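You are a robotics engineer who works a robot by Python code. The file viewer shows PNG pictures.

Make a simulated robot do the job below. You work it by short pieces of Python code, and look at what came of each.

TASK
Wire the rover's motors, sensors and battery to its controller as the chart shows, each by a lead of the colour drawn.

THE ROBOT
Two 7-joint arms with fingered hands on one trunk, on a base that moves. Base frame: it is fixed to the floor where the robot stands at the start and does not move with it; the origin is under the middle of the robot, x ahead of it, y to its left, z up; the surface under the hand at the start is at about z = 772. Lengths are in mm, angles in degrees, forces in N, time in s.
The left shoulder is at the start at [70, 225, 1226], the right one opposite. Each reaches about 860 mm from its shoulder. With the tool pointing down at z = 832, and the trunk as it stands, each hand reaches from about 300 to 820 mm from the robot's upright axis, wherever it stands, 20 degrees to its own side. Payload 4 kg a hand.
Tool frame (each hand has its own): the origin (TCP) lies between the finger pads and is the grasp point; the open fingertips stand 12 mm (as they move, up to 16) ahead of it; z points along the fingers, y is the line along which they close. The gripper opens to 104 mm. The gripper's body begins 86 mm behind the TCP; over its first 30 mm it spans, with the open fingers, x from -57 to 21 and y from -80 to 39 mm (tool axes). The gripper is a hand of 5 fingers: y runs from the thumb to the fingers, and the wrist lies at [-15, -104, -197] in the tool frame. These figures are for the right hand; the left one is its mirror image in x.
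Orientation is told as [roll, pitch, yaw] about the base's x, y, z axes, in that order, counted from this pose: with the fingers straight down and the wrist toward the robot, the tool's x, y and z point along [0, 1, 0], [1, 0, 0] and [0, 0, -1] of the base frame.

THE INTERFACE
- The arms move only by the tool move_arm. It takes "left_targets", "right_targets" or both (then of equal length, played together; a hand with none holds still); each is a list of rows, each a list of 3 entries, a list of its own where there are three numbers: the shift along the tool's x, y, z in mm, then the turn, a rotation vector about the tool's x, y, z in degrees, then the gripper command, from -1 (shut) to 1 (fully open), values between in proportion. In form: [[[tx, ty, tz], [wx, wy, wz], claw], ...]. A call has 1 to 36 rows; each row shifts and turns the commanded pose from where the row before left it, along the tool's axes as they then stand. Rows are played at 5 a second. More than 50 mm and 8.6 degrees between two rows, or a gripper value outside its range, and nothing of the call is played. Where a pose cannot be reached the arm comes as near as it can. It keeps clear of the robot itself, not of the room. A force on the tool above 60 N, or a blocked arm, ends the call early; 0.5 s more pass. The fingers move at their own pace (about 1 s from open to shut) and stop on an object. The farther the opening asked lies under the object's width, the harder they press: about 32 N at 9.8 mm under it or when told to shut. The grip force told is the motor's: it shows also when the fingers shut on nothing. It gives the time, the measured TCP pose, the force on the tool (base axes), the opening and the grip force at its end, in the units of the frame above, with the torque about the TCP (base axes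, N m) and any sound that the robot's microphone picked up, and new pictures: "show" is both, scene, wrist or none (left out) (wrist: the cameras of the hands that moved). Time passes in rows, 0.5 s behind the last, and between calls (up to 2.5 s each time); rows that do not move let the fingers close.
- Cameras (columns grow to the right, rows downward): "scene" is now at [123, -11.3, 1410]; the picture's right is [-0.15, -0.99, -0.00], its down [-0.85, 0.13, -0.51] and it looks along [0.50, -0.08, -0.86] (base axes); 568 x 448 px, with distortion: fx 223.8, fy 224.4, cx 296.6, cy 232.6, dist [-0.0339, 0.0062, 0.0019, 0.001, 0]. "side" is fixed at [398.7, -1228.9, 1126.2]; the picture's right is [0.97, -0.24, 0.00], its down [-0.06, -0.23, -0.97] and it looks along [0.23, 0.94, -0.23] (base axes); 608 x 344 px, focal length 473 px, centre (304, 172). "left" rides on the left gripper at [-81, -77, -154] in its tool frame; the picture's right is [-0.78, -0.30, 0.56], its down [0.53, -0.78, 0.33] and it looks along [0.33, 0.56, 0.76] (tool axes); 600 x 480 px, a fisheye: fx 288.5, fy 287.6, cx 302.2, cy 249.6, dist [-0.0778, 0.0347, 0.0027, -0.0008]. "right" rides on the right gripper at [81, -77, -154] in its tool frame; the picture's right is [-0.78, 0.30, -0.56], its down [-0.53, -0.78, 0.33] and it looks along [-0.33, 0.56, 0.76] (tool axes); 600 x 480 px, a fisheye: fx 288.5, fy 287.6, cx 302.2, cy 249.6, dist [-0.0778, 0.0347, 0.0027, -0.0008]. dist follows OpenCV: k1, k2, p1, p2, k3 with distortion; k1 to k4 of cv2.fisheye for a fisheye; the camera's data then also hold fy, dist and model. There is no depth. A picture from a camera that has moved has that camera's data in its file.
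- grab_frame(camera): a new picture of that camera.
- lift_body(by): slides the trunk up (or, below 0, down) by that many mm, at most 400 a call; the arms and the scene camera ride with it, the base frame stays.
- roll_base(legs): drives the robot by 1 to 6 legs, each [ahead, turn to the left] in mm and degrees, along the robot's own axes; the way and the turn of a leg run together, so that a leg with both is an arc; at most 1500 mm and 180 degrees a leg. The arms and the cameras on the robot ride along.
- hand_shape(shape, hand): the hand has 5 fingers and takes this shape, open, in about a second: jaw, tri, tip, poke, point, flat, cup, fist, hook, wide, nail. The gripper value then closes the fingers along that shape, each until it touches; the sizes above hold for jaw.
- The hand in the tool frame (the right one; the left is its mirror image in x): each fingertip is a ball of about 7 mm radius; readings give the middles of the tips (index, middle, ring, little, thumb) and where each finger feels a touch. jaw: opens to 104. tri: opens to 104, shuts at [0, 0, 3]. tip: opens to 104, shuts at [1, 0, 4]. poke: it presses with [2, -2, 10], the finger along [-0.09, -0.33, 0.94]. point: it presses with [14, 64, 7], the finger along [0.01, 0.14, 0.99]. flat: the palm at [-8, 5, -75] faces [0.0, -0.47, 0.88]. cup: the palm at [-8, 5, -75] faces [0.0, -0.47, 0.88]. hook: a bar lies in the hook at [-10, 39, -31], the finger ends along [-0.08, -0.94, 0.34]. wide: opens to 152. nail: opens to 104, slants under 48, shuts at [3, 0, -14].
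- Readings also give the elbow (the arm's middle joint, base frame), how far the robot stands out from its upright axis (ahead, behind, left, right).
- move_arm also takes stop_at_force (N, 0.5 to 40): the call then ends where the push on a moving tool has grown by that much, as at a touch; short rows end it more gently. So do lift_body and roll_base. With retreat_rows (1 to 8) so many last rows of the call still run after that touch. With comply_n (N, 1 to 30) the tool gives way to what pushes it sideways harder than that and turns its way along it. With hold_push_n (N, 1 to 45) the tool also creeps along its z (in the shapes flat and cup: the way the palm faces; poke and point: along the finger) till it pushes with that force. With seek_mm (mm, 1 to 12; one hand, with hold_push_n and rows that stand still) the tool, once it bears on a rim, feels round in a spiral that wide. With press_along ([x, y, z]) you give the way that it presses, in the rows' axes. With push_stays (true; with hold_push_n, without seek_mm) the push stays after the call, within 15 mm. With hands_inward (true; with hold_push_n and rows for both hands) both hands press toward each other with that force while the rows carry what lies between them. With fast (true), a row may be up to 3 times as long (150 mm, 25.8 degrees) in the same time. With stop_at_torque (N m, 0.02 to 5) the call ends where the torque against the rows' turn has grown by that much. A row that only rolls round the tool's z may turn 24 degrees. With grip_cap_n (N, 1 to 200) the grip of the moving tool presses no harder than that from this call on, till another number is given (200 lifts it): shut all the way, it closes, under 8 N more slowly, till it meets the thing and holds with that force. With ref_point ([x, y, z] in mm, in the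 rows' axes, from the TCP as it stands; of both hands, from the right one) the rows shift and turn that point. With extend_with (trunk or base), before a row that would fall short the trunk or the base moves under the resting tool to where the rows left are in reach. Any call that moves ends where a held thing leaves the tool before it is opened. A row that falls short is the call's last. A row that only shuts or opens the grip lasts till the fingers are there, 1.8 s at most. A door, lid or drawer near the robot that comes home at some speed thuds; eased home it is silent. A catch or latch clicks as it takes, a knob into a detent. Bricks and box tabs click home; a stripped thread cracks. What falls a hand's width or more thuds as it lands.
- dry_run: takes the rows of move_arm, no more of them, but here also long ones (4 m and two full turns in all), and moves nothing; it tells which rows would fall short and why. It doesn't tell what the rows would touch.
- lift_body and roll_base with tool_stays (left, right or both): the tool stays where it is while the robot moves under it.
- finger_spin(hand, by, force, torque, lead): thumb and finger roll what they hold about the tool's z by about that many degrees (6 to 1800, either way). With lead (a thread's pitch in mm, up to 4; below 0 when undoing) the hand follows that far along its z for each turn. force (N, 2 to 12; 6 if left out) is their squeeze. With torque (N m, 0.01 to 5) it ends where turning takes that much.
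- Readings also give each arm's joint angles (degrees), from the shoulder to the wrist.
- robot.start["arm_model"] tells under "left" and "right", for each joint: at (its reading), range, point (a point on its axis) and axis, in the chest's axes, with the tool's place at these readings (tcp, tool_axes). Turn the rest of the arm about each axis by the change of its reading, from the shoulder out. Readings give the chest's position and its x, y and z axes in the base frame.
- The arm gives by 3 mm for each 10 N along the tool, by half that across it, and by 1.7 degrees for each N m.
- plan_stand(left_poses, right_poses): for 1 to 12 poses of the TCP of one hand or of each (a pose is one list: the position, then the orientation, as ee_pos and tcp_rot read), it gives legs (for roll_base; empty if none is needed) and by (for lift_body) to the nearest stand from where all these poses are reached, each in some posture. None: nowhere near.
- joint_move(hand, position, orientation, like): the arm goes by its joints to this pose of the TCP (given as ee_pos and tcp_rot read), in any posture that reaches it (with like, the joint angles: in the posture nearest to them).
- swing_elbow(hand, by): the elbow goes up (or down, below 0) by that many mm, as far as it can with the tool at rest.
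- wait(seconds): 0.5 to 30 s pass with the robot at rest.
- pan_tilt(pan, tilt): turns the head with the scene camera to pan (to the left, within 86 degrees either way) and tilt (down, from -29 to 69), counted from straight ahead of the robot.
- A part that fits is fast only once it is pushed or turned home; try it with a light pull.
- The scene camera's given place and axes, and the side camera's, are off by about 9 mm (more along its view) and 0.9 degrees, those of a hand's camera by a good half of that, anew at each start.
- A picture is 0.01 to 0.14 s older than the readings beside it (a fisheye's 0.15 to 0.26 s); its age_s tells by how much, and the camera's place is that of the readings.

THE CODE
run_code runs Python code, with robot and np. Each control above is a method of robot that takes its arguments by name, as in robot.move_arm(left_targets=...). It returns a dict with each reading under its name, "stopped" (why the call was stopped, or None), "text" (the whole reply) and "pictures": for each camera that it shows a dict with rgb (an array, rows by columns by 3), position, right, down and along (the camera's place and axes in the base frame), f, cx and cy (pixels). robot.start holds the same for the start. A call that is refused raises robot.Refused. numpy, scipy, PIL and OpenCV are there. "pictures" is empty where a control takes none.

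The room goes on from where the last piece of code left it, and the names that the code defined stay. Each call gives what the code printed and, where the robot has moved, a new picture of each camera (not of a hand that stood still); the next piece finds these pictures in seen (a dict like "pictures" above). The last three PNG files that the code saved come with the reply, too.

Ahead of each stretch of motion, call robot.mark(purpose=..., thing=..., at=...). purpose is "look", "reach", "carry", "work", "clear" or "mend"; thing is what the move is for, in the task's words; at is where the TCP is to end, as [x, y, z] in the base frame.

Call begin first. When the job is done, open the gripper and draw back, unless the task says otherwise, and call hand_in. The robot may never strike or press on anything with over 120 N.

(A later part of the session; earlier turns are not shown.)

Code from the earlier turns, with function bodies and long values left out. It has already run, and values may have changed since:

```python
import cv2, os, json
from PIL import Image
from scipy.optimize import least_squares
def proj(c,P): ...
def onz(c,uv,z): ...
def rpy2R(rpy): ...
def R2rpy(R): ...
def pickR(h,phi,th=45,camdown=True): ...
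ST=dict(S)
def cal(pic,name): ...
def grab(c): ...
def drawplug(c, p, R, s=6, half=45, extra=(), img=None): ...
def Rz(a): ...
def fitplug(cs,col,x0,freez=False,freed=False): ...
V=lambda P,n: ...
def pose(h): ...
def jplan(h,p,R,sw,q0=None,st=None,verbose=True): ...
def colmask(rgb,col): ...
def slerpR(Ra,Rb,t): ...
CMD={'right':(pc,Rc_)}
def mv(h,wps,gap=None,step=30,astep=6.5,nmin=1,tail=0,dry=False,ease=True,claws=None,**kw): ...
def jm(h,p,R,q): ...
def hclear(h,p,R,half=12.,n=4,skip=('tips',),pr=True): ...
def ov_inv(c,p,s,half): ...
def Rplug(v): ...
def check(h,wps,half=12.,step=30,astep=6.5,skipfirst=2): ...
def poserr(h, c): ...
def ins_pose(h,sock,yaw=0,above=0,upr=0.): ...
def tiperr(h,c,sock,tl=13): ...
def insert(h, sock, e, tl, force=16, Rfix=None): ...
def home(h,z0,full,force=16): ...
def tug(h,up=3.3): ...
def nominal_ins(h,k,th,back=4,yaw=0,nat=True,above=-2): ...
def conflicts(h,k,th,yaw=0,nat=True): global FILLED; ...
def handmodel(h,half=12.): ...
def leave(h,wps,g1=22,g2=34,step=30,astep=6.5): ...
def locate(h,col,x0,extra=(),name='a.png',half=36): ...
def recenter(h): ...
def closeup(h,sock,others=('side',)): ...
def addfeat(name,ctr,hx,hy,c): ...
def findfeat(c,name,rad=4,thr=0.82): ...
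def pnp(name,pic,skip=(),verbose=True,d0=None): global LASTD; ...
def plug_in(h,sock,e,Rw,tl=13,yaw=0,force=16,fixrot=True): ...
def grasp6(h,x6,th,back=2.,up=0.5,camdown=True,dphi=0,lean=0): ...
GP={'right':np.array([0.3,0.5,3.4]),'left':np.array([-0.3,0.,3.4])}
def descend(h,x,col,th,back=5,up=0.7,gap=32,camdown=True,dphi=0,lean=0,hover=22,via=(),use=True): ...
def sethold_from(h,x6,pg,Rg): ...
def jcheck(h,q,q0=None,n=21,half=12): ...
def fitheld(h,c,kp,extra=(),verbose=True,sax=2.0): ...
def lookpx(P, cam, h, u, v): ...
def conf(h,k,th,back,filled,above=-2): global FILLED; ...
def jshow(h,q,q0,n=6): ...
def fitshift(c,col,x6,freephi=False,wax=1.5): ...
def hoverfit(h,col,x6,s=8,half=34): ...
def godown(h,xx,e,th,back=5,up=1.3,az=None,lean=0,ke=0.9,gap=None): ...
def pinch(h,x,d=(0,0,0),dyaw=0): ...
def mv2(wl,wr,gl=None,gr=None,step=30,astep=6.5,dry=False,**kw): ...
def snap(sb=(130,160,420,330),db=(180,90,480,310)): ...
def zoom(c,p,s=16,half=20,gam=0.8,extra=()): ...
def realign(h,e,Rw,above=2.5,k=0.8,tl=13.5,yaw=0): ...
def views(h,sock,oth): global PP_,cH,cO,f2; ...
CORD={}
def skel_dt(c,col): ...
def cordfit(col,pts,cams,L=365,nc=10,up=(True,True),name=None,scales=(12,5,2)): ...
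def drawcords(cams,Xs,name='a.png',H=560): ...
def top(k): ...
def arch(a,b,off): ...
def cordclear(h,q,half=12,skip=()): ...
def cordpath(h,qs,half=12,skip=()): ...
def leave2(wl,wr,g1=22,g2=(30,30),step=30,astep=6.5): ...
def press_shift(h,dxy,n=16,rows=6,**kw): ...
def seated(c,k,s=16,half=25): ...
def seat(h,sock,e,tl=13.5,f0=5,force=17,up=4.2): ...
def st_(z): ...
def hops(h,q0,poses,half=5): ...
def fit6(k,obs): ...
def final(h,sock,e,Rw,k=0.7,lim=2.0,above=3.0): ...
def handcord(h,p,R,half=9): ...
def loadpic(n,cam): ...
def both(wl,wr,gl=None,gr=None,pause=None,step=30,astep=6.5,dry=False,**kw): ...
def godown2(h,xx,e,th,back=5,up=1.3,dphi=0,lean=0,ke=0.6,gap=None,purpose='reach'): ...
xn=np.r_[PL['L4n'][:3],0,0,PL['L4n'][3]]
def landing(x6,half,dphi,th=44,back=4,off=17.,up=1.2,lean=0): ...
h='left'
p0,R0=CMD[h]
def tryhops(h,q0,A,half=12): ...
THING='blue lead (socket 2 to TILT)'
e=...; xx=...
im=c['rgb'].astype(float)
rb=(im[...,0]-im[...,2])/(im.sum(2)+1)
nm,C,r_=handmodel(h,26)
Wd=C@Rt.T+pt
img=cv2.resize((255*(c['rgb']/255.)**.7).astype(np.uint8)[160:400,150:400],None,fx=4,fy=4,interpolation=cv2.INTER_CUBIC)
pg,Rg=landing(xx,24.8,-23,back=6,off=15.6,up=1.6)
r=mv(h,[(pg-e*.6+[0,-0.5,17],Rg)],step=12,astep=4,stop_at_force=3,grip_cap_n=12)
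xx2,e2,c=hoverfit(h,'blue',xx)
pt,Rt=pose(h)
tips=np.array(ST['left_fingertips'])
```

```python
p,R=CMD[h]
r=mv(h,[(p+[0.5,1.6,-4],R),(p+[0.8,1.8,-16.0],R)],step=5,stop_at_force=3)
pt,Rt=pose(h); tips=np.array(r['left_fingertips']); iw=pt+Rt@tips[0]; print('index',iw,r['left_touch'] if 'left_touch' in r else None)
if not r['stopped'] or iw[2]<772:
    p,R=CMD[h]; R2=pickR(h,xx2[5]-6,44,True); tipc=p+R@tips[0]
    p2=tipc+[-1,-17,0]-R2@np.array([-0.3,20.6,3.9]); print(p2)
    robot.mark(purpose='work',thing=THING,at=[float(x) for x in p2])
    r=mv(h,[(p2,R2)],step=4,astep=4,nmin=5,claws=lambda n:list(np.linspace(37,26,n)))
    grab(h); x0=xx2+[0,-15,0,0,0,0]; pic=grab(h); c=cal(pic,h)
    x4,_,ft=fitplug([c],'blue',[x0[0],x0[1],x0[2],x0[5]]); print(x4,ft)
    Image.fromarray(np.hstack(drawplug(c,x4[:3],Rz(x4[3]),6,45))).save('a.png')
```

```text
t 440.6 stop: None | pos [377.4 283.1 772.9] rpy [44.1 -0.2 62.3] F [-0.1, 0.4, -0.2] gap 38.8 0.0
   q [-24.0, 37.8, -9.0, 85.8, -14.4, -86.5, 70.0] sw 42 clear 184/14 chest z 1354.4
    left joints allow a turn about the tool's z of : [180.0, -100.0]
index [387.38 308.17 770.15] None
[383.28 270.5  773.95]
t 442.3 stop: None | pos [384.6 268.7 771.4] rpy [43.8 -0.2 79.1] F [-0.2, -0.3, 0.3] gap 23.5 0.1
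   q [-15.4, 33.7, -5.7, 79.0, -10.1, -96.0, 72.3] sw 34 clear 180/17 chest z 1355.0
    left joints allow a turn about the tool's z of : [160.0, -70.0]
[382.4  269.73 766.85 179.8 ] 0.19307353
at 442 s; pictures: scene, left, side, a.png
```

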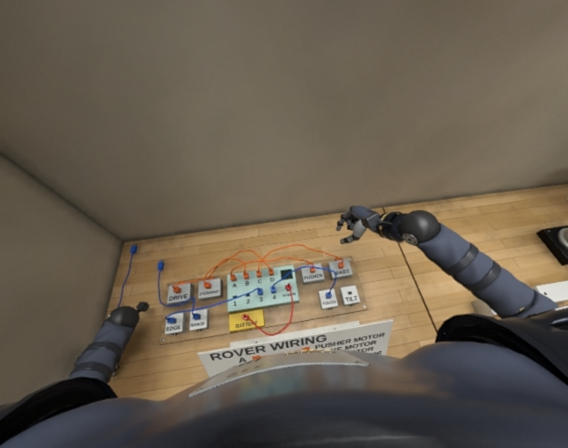

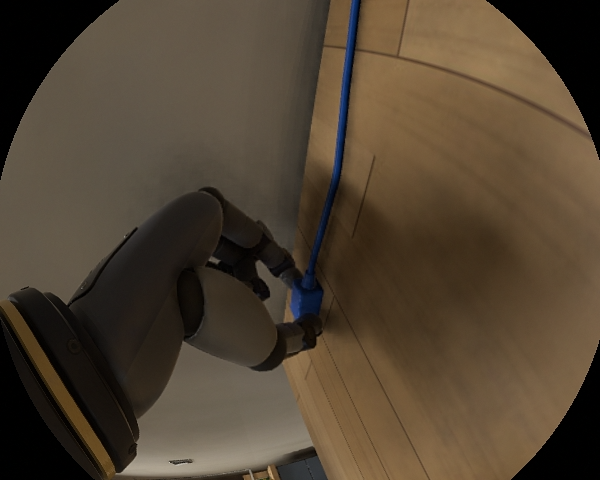

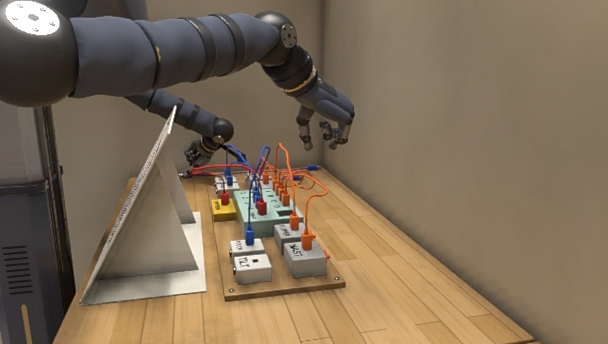

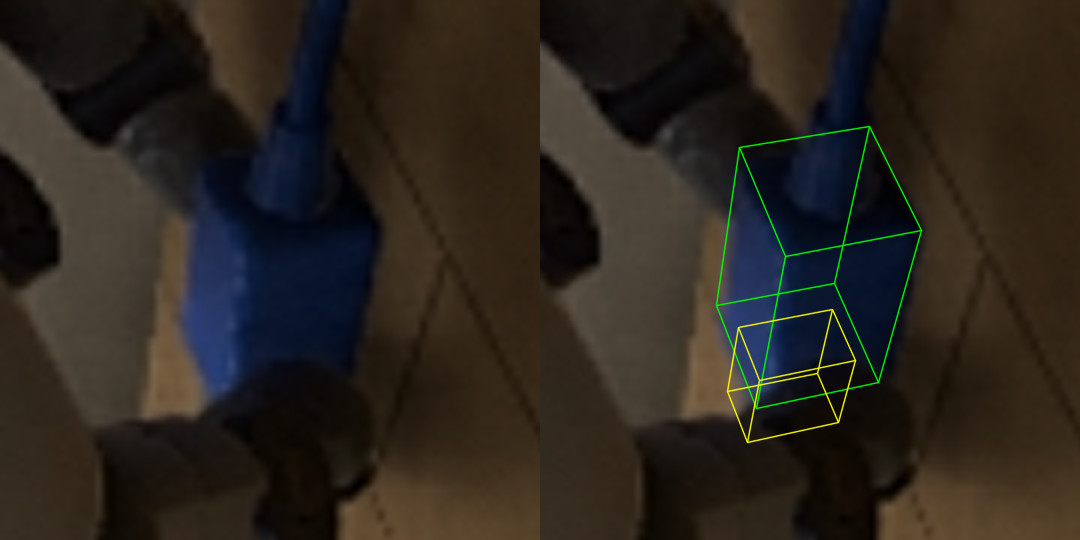

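```python
im,fz=zoom(c,x4[:3],16,30,gam=0.55); Image.fromarray(im).save('a.png')
print(ST['left_fingertips']); pt,Rt=pose(h); tips=np.array(ST['left_fingertips']); print('index',pt+Rt@tips[0],'thumb',pt+Rt@tips[4]); print(CMD[h][0])
```

```text
[[-0.9, 19.0, 3.9], [9.2, -3.9, -47.3], [25.1, -7.0, -55.3], [35.4, -7.8, -62.1], [0.5, -20.0, 3.2]]
index [386.14 287.75 768.04] thumb [378.26 249.55 769.38]
[383.28 270.5  773.95]
at 442 s; pictures: a.png
```

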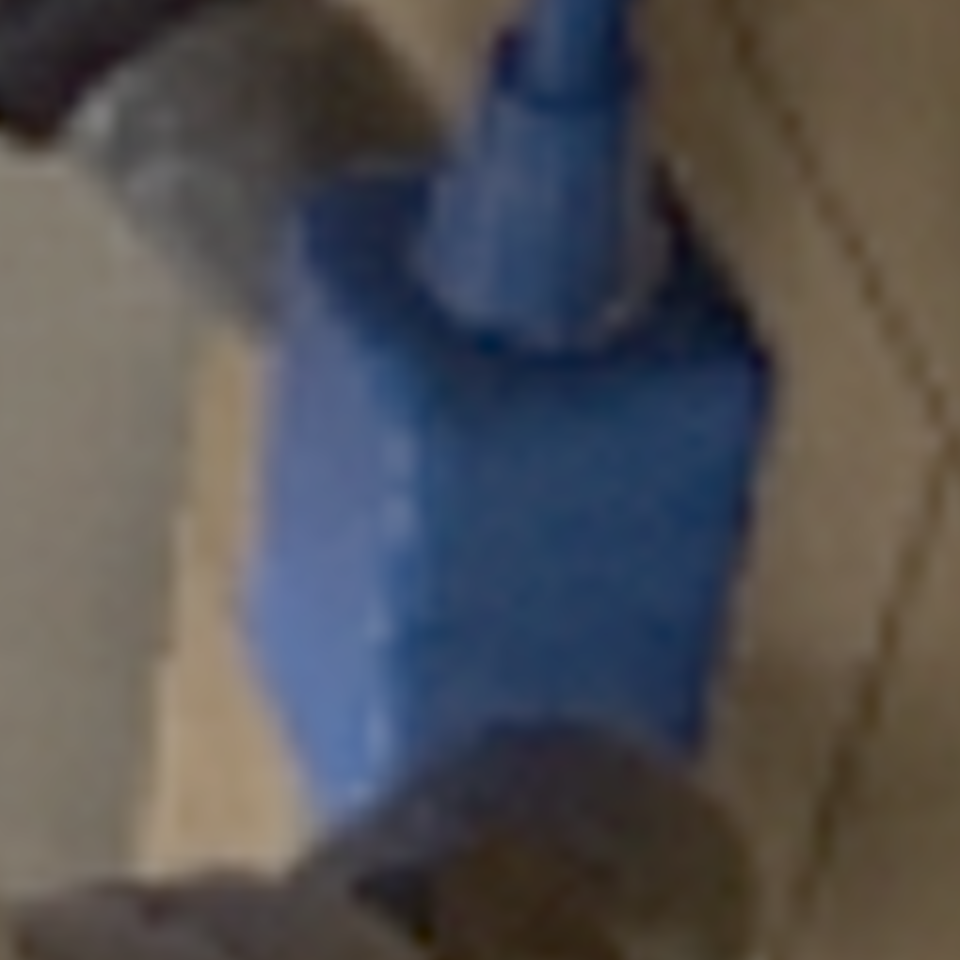

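```python
kp=[((288,185),(-13.5,-7.5,7.3)),((415,420),(-13.5,7.5,7.3)),((785,360),(-13.5,7.5,-7.3)),((645,125),(-13.5,-7.5,-7.3)),((238,610),(13.5,-7.5,7.3)),((570,50),(-23.8,0,0)),((540,265),(-13.5,0,0))]
def res(v):
    R_=Rplug(v[3:]); return np.r_[np.concatenate([(proj(c,v[:3]+R_@np.array(X_))[0]-fz(*u))/.7 for u,X_ in kp]),(v[2]-767.3)/1.0,v[3]/2,v[4]/2]
so=least_squares(res,np.r_[x4[:3],0,0,x4[3]]); x6=so.x; print(x6,so.fun.round(1))
Image.fromarray(np.hstack(drawplug(c,x6[:3],Rplug(x6[3:]),10,35))).save('a.png')
for dphi in (0,-4):
    pgg,Rgg=grasp6(h,x6,44,4,1.2,True,dphi); print(pgg,pgg-pose(h)[0],R2rpy(Rgg)); hclear(h,pgg,Rgg,18,n=4)
```

```text
[382.05 268.81 766.76   0.34  -0.96 185.05] [ 0.6 -2.   0.4  0.6 -0.3  0.4 -0.4 -1.2  0.2  1.3 -0.1  1.  -0.5 -0.2 -0.5  0.2 -0.5]
[388.17 269.35 770.54] [ 3.61  0.66 -0.86] [44.    0.   95.05]
thumb/table 5, index/table 7, palm/wallL 10, index/wallL 11
[388.18 269.2  770.54] [ 3.61  0.51 -0.86] [44.   -0.   91.05]
thumb/table 5, index/table 7, index/wallL 13, middle/wallL 14
at 442 s; pictures: a.png
```

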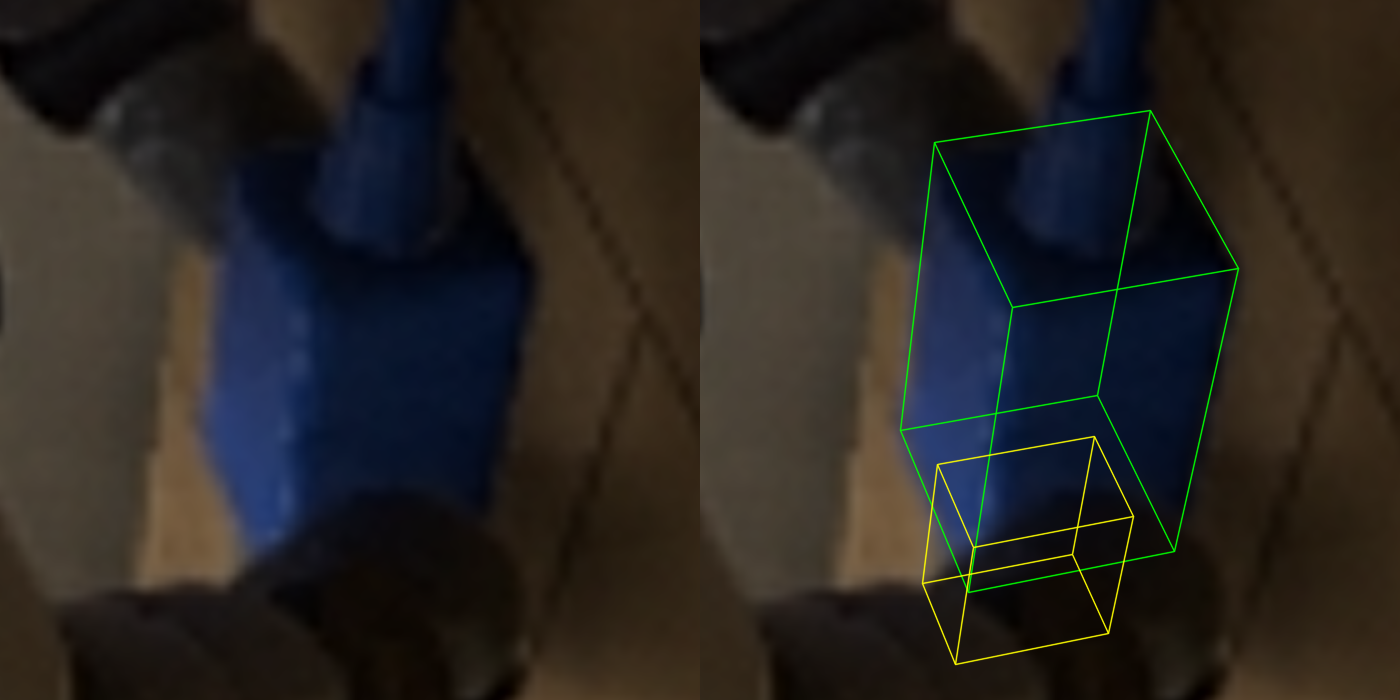

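```python
pgg,Rgg=grasp6(h,x6,44,4,1.6,True,-2); e=pose(h)[0]-CMD[h][0]; print(e)
robot.mark(purpose='reach',thing=THING,at=[float(x) for x in pgg])
r=mv(h,[(pgg-e*.6,Rgg)],step=4,astep=6,stop_at_force=3)
grab(h); pic=grab(h); c=cal(pic,h); p,R=pose(h); print('still to go',pgg-p)
Image.fromarray(np.hstack(drawplug(c,x6[:3],Rplug(x6[3:]),10,35))).save('a.png')
```

```text
[ 1.28 -1.8  -2.54]
t 443.6 stop: None | pos [387.1 270.2 771.8] rpy [43.8 -0.1 93.1] F [-0.4, 0.1, 0.4] gap 22.9 0.1
   q [-8.8, 31.4, -1.1, 70.5, -7.4, -100.8, 74.5] sw 26 clear 177/5 chest z 1355.0
    left joints allow a turn about the tool's z of : [150.0, -50.0]
still to go [ 1.1  -0.9  -0.83]
at 444 s; pictures: scene, left, side, a.png
```

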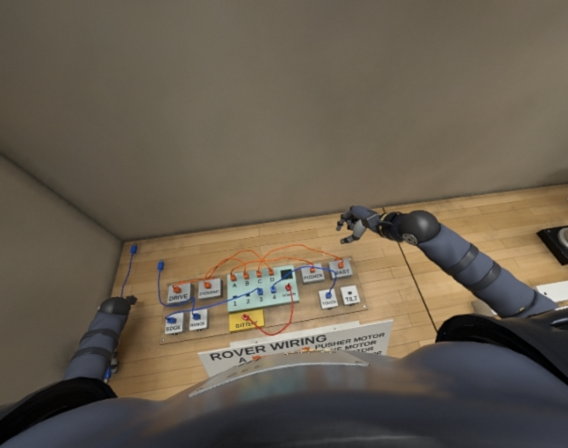

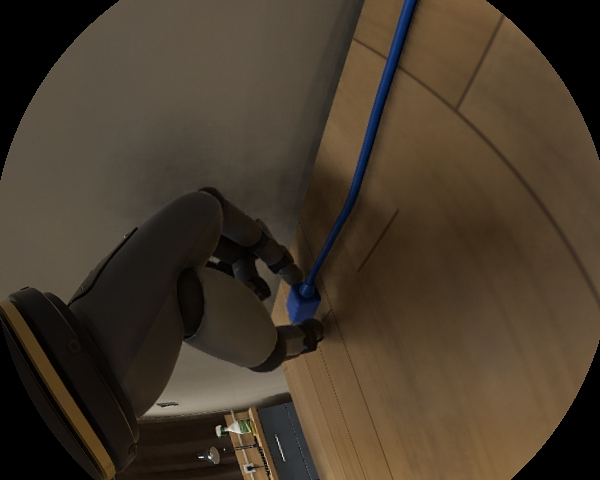

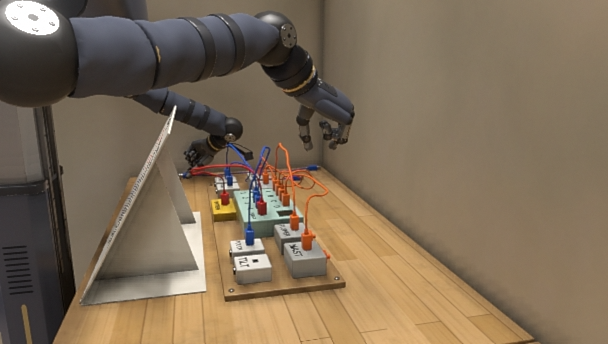

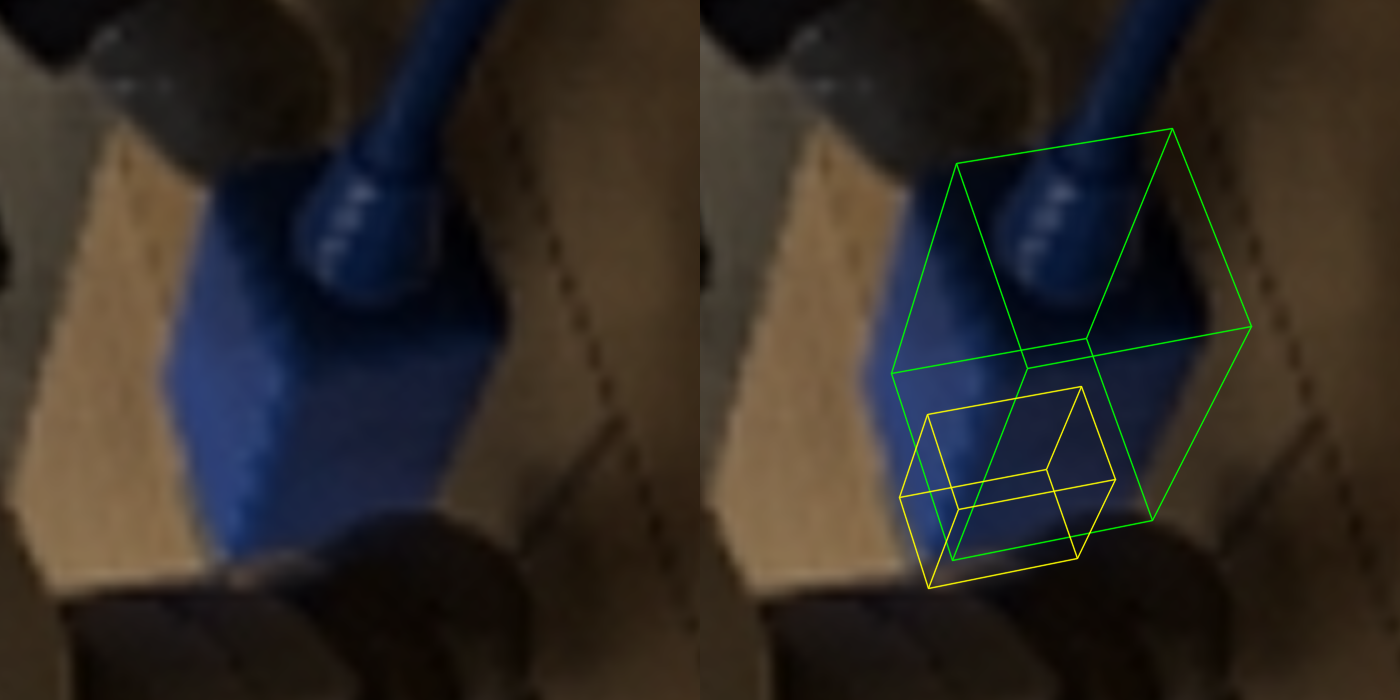

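```python
fz=ov_inv(c,x6[:3],10,35)
kp=[((215,172),(-13.5,-7.5,7.3)),((290,365),(-13.5,7.5,7.3)),((515,325),(-13.5,7.5,-7.3)),((440,138),(-13.5,-7.5,-7.3)),((160,378),(13.5,-7.5,7.3)),((225,570),(13.5,7.5,7.3)),((392,152),(-23.8,0,0)),((365,245),(-13.5,0,0))]
xp=x6.copy()
def res(v):
    R_=Rplug(v[3:]); return np.r_[np.concatenate([(proj(c,v[:3]+R_@np.array(X_))[0]-fz(*u))/.7 for u,X_ in kp]),(v[0]-xp[0])/1.0,v[3]/2,v[4]/2]
so=least_squares(res,xp); x6=so.x; print(x6,so.fun.round(1))
pgg,Rgg=grasp6(h,x6,44,4,1.0,True,0); p,R=pose(h); d=(pgg+Rgg@GP[h])-(p+R@GP[h]); print(d)
if np.linalg.norm(d)<4: r=pinch(h,x6,d*[0.7,0.7,0.8])
```

```text
[381.9  268.92 768.95   0.32  -0.3  186.28] [ 0.3 -0.7 -0.3  0.7 -0.2  0.3 -0.6 -1.   0.4  0.7 -0.1 -0.2  0.6  0.  -0.1  0.3 -0.1  0.2 -0.2]
[ 0.94 -0.71  0.81]
t 445.0 stop: None | pos [388.9 271.3 772.2] rpy [44.  -0.1 93. ] F [1.2, 0.2, -0.4] gap 11.2 12.0
   q [-8.7, 31.5, -1.2, 70.6, -7.4, -100.9, 74.4] sw 27 clear 177/5 chest z 1355.0
    left_touch : [[-0.7, 8.1, 3.9], None, None, None, [0.2, -8.7, 2.9]]
    left joints allow a turn about the tool's z of : [150.0, -50.0]
   tips [-0.8, 11.1, 3.9] [0.2, -13.2, 2.2]
[ 2.9  -1.05  7.31] [ 0.72 -0.03  0.69]
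at 445 s; pictures: scene, left, side
```

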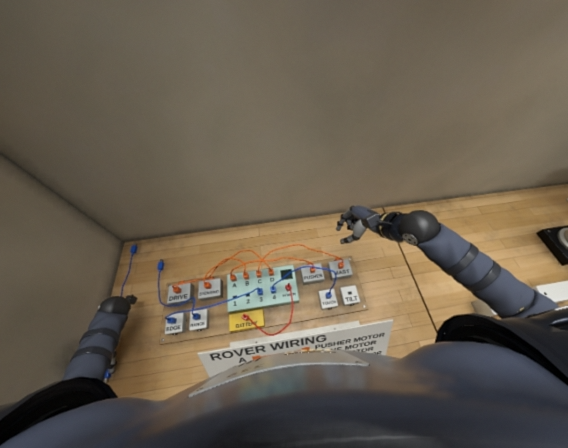

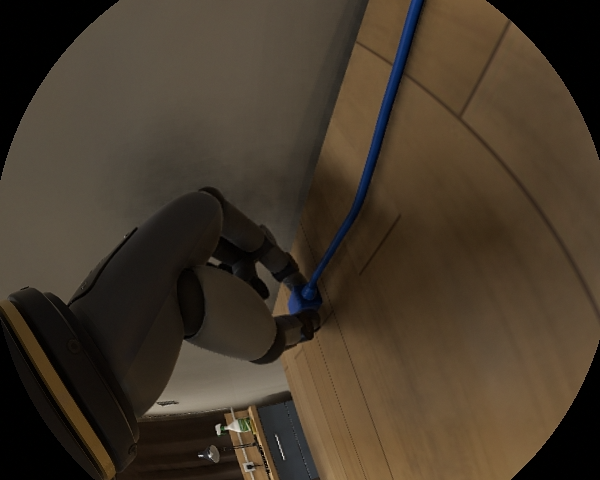

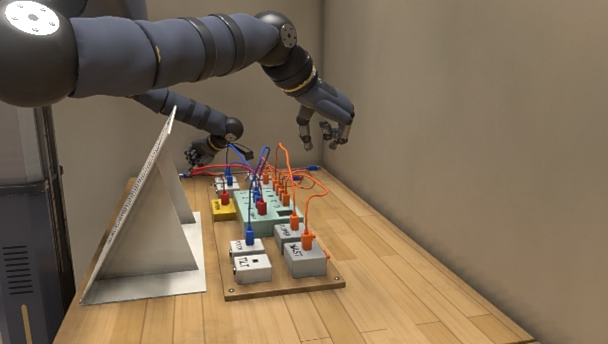

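```python
p0,R0=CMD[h]
w1=[(p0+[0,-8,22],rpy2R((44,0,90))),(np.array([402,238,860.]),rpy2R((42,0,68)))]
o=check(h,w1,half=12); q1=np.array(o[-1][0])
for A in [[((510,215,985),(32,0,30),28),((640,200,1125),(5,0,0),20),((700,110,1225),(-25,0,0),22),((700,-200,1230),(-40,0,0),45)],
          [((540,215,1020),(22,0,22),25),((690,170,1210),(-15,0,0),15),((700,-200,1230),(-40,0,0),45)]]:
    print(); tryhops(h,q1,A)
```

```text
n 6 ok True end [ -25.   40.   -4.  105.  -10. -106.   67.] sw 40 clear min [162.  12.] end [162.  53.] maxstep 9.0 min|j6| 103.0
every row is in reach
hand min (('middle', 'wallL'), np.float64(35.28113716183071)) row 2 of 6
other arm 414

[-29.  36.  15. 130.  -7. -90.  28.] clear [162.  53.] tcp [[402, 238, 860], [427, 230, 876], [451, 224, 897], [473, 220, 923], [493, 217, 952], [510, 215, 985]]
hand min ('middle', 'wallL') 52 at 0.0 other arm 418
  cords: L2 56(cam@0), B 84(cam@0), L1 107(cam@0), D 149(cam@0)
[-11.  57.  31. 118.  56. -82.   6.] clear [174.  41.] tcp [[510, 215, 985], [538, 218, 995], [567, 218, 1014], [594, 215, 1042], [619, 209, 1079], [640, 200, 1125]]
hand min ('palm', 'wallL') 66 at 0.7 other arm 418
  cords: L2 155(cam@0), L1 203(cam@0), B 212(tips@1), D 231(cam@0)
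[ 16.  68.  10. 106.  86. -78.  24.] clear [256.  15.] tcp [[640, 200, 1125], [658, 177, 1140], [673, 156, 1158], [685, 138, 1178], [694, 122, 1201], [700, 110, 1225]]
hand min ('palm', 'wallL') 71 at 0.0 other arm 435
  cords: B 304(tips@0), L2 305(tips@0), L1 333(tips@0), D 355(tips@2)
[ 42.  37. -26. 127.  55. -82.  70.] clear [204.  15.] tcp [[700, 110, 1225], [709, 57, 1205], [716, -3, 1195], [718, -67, 1197], [714, -134, 1210], [700, -200, 1230]]
hand min ('wrist', 'wallL') 72 at 0.0 other arm 305
  cords: L2 232(upper@10), L1 285(upper@10), A 287(tips@9), B 294(upper@10)

[-29.  39.  26. 132.  12. -84.  21.] clear [162.  52.] tcp [[402, 238, 860], [433, 232, 879], [463, 227, 904], [492, 223, 937], [518, 219, 976], [540, 215, 1020]]
hand min ('middle', 'wallL') 52 at 0.0 other arm 421
  cords: L2 56(cam@0), B 84(cam@0), L1 107(cam@0), D 149(cam@0)
[ 12.  65.  18. 103.  78. -85.  14.] clear [207.  20.] tcp [[540, 215, 1020], [584, 202, 1031], [623, 190, 1056], [654, 181, 1095], [677, 174, 1147], [690, 170, 1210]]
hand min ('wrist', 'wallL') 44 at 1.0 other arm 422
  cords: L2 205(tips@0), B 221(tips@2), L1 249(tips@2), D 291(cam@0)
[ 42.  37. -26. 127.  55. -82.  70.] clear [205.  20.] tcp [[690, 170, 1210], [707, 106, 1192], [720, 34, 1186], [725, -43, 1192], [719, -123, 1207], [700, -200, 1230]]
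hand min ('wrist', 'wallL') 44 at 0.0 other arm 305
  cords: L2 232(upper@10), L1 285(upper@10), A 288(tips@9), B 294(upper@10)
at 445 s; pictures: scene, side
```

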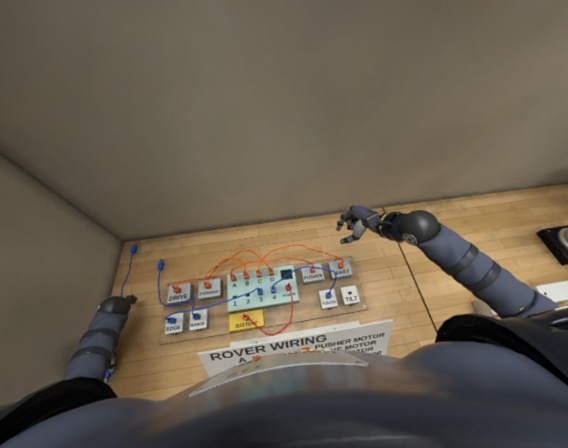

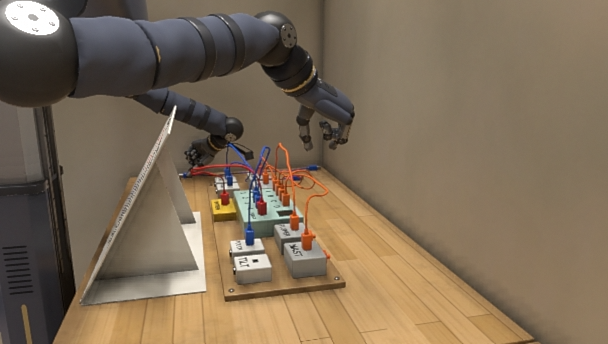

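```python
for A in [[((530,215,1010),(26,0,25),22),((680,170,1170),(10,0,-10),12),((710,0,1220),(-22,0,-5),25),((700,-200,1230),(-40,0,0),45)],
          [((530,215,1010),(26,0,25),22),((690,160,1180),(5,0,-12),8),((700,-200,1230),(-40,0,0),45)]]:
    print(); tryhops(h,q1,A)
```

```text
[-27.  34.  23. 132.   3. -87.  20.] clear [162.  53.] tcp [[402, 238, 860], [432, 228, 878], [462, 222, 902], [488, 218, 933], [511, 216, 969], [530, 215, 1010]]
hand min ('middle', 'wallL') 52 at 0.0 other arm 418
  cords: L2 56(cam@0), B 84(cam@0), L1 107(cam@0), D 149(cam@0)
[ 12.  54.  17. 116.  54. -93.  -3.] clear [194.  52.] tcp [[530, 215, 1010], [572, 204, 1025], [609, 193, 1050], [640, 184, 1083], [664, 176, 1124], [680, 170, 1170]]
hand min ('little', 'wallL') 76 at 0.0 other arm 418
  cords: L2 196(cam@0), B 219(tips@1), L1 245(cam@0), D 270(cam@0)
[ 34.  57.  -8. 116.  73. -85.  35.] clear [242.  50.] tcp [[680, 170, 1170], [693, 133, 1178], [702, 98, 1188], [708, 63, 1198], [710, 31, 1209], [710, 0, 1220]]
hand min ('palm', 'wallB') 91 at 1.0 other arm 433
  cords: L2 310(upper@2), B 341(tips@1), A 346(tips@10), D 358(tips@7)
[ 42.  37. -26. 127.  55. -82.  70.] clear [204.  50.] tcp [[710, 0, 1220], [714, -38, 1215], [715, -78, 1213], [714, -118, 1216], [709, -159, 1221], [700, -200, 1230]]
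hand min ('palm', 'wallB') 88 at 0.3 other arm 305
  cords: L2 232(upper@10), L1 285(upper@10), A 289(tips@9), B 294(upper@10)

[-27.  34.  23. 132.   3. -87.  20.] clear [162.  53.] tcp [[402, 238, 860], [432, 228, 878], [462, 222, 902], [488, 218, 933], [511, 216, 969], [530, 215, 1010]]
hand min ('middle', 'wallL') 52 at 0.0 other arm 418
  cords: L2 56(cam@0), B 84(cam@0), L1 107(cam@0), D 149(cam@0)
[ 18.  53.  16. 112.  58. -95.  -4.] clear [194.  57.] tcp [[530, 215, 1010], [575, 201, 1023], [615, 188, 1048], [649, 177, 1083], [674, 168, 1128], [690, 160, 1180]]
hand min ('little', 'wallL') 76 at 0.0 other arm 418
  cords: L2 196(cam@0), B 216(tips@2), L1 245(cam@0), D 270(cam@0)
[ 42.  37. -26. 127.  55. -82.  70.] clear [204.  57.] tcp [[690, 160, 1180], [711, 90, 1180], [724, 17, 1186], [728, -57, 1198], [720, -130, 1213], [700, -200, 1230]]
hand min ('middle', 'wallB') 79 at 0.55 other arm 305
  cords: L2 232(upper@10), L1 285(upper@10), A 290(tips@10), B 294(upper@10)
at 445 s; pictures: none, as the robot has not moved
```

```python
robot.mark(purpose='carry',thing=THING,at=[690.,160.,1180.])
r=mv(h,w1)
def hop(h,a,rp,sw):
    a=np.array(a,float); R_=rpy2R(rp) if np.ndim(rp)==1 else rp; q=jplan(h,a,R_,sw,verbose=False)[0]; return jm(h,a,R_,q)
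if not r['stopped']: r=hop(h,(530,215,1010),(26,0,25),22)
if not r['stopped']: r=hop(h,(690,160,1180),(5,0,-12),9)
```

```text
t 446.5 stop: None | pos [403.  238.2 860.9] rpy [42.2 -0.1 67.9] F [0.0, 0.4, -0.1] gap 11.3 12.1
   q [-24.8, 39.7, -4.3, 104.8, -9.7, -105.6, 67.2] sw 40 clear 162/53 chest z 1355.9
    left_touch : [[-0.3, 7.8, 4.0], None, None, None, [0.3, -8.5, 2.3]]
    left joints allow a turn about the tool's z of : [250.0, -150.0]
t 448.4 stop: None | pos [ 530.8  213.1 1010.3] rpy [26.  -0.3 25. ] F [-0.4, 0.0, 0.1] gap 11.3 12.3
   q [-26.7, 33.4, 23.0, 132.1, 3.1, -87.0, 18.7] sw 21 clear 193/79 chest z 1354.7
    left_touch : [[-1.2, 8.1, 3.9], None, None, None, [0.1, -8.3, 3.1]]
t 451.7 stop: None | pos [ 691.8  160.6 1178.6] rpy [  5.2   0.  -12.1] F [-0.9, 0.5, -0.3] gap 11.3 12.0
   q [14.8, 59.5, 13.0, 111.6, 62.2, -89.2, 0.0] sw 17 clear 255/36 chest z 1355.0
    left_touch : [[-0.5, 7.8, 3.8], None, None, None, [-0.3, -8.0, 3.4]]
at 452 s; pictures: scene, left, side
```

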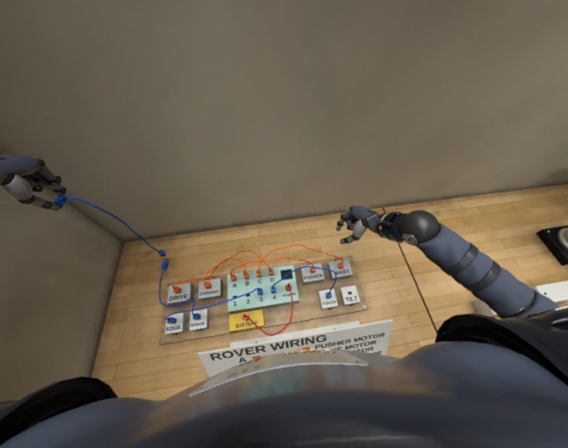

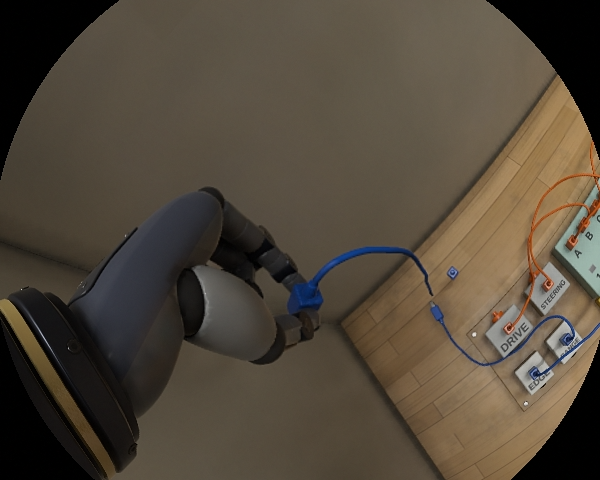

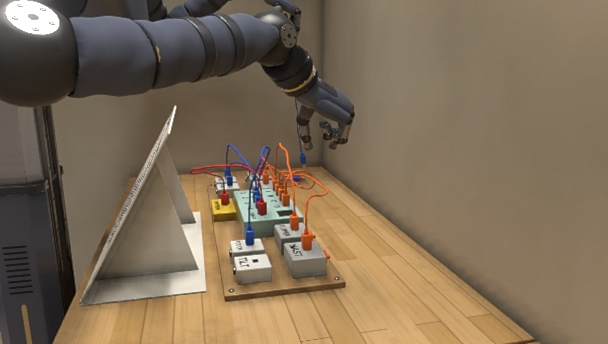

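```python
P=snap((30,150,250,340),(240,60,400,220))
```

```text
at 456 s; pictures: a.png, b.png, c.png
```

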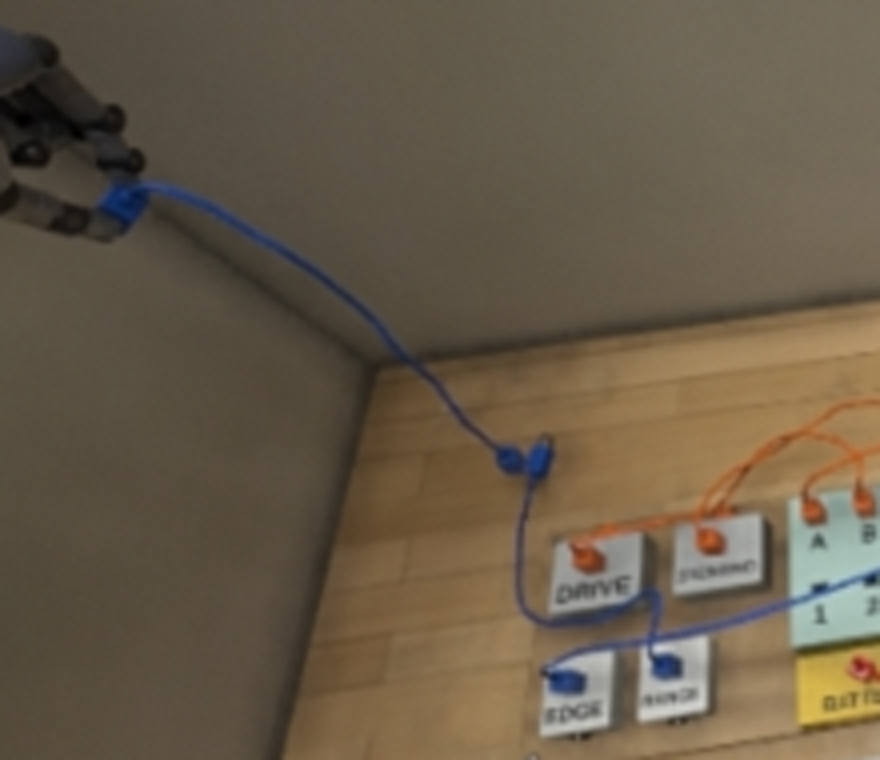

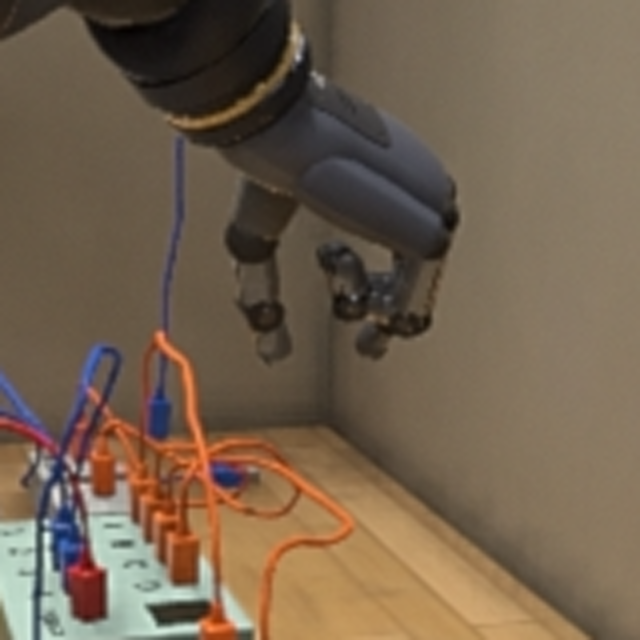

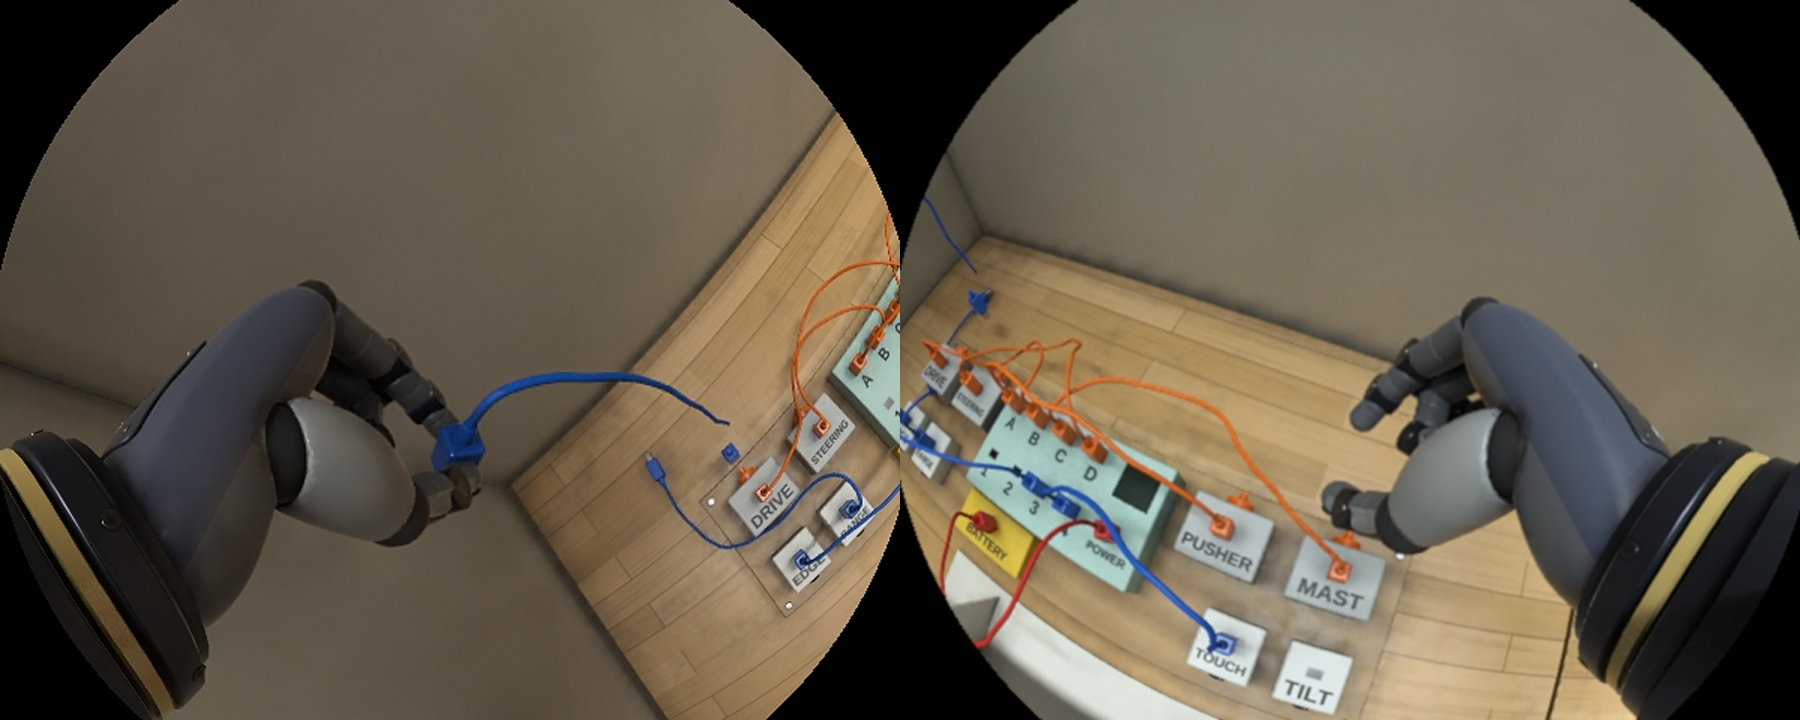

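```python
def blueblobs(pic,box,amin=12):
    m=colmask(pic['rgb'][box[1]:box[3],box[0]:box[2]],'blue')>0.5
    m=cv2.morphologyEx(m.astype(np.uint8),cv2.MORPH_OPEN,np.ones((3,3),np.uint8)); n,lab,stt,cen=cv2.connectedComponentsWithStats(m)
    return [(cen[i]+box[:2]).round(1) for i in range(1,n) if stt[i,4]>=amin]
for i in range(24):
    r_=robot.grab_frame(camera='side'); pic=r_['pictures']['side']
    print(r_.get('time'),r_.get('time_s'),pic.get('age_s'),blueblobs(pic,(262,140,330,172)))
print([k for k in r_.keys()][:12])
```

```text
None None 0.022 [array([263.2, 149.6]), array([298.4, 162.4])]
None None 0.044 [array([263.2, 149.6]), array([296.2, 160.4])]
None None 0.023 [array([263.2, 149.6])]
None None 0.025 [array([263.2, 149.6]), array([281.1, 163.6])]
None None 0.037 [array([263.2, 149.6])]
None None 0.036 [array([263.2, 149.6]), array([297.5, 162.2])]
None None 0.048 [array([263.2, 149.6]), array([295. , 160.7])]
None None 0.017 [array([263.2, 149.6])]
None None 0.043 [array([263.2, 149.6]), array([282. , 163.6])]
None None 0.035 [array([263.2, 149.6])]
None None 0.037 [array([263.2, 149.6]), array([296.6, 162.7])]
None None 0.039 [array([263.2, 149.6]), array([295. , 161.1])]
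None None 0.021 [array([263.2, 149.6])]
None None 0.033 [array([263.2, 149.6]), array([282.3, 163.3])]
None None 0.022 [array([263.2, 149.6])]
None None 0.024 [array([263.2, 149.6]), array([295.4, 163.1])]
None None 0.037 [array([263.2, 149.6]), array([293.3, 161. ])]
None None 0.049 [array([263.2, 149.6])]
None None 0.024 [array([263.2, 149.6]), array([283.5, 164.1])]
None None 0.036 [array([263.2, 149.6]), array([291.7, 163.3])]
None None 0.035 [array([263.2, 149.6]), array([295.4, 162.7])]
None None 0.027 [array([263.2, 149.6]), array([292.2, 160.8])]
None None 0.029 [array([263.2, 149.6]), array([291.4, 159.1])]
None None 0.041 [array([263.2, 149.6]), array([291.7, 161.3])]
['stopped', 'text', 'taken', 'pictures']
at 465 s; pictures: none, as the robot has not moved
```

```python
P={k:grab(k) for k in ['scene','side','left','right']}
cams=[V(P,'scene'),V(P,'side'),pnp('right',P['right'])]
Xc=cordfit('orange',[top('C'),(610,-215,875),(650,-240,880),(685,-300,870),(680,-370,860),(640,-420,870),(600,-470,875),top('MAST')],cams,name='C',scales=(8,4,2))
Xd=cordfit('orange',CORD['D'][::6].tolist()+[CORD['D'][-1].tolist()],cams,scales=(4,2))
drawcords(cams,[Xc,CORD['D'],CORD['A'],CORD['4']],'a.png',H=700)
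# hanging plug, rough
sc=blueblobs(P['scene'],(140,235,185,285),6); print(sc)
```

```text
pnp right 22 ['1', 'TILT'] [ 0.19  0.19 -0.3   0.01 -0.02  0.1 ] res med 0.05 max 1.65
len 373 [[596, -210, 850], [606, -222, 875], [630, -242, 880], [652, -272, 874], [663, -317, 868], [657, -361, 869], [636, -399, 876], [611, -433, 885], [592, -465, 889], [585, -485, 872]]
len 313 [[596, -252, 850], [605, -247, 884], [621, -233, 886], [632, -213, 866], [641, -181, 862], [643, -146, 860], [644, -112, 851], [643, -82, 839], [628, -55, 839], [603, -43, 852]]
[array([165.6, 264.1])]
at 468 s; pictures: a.png
```

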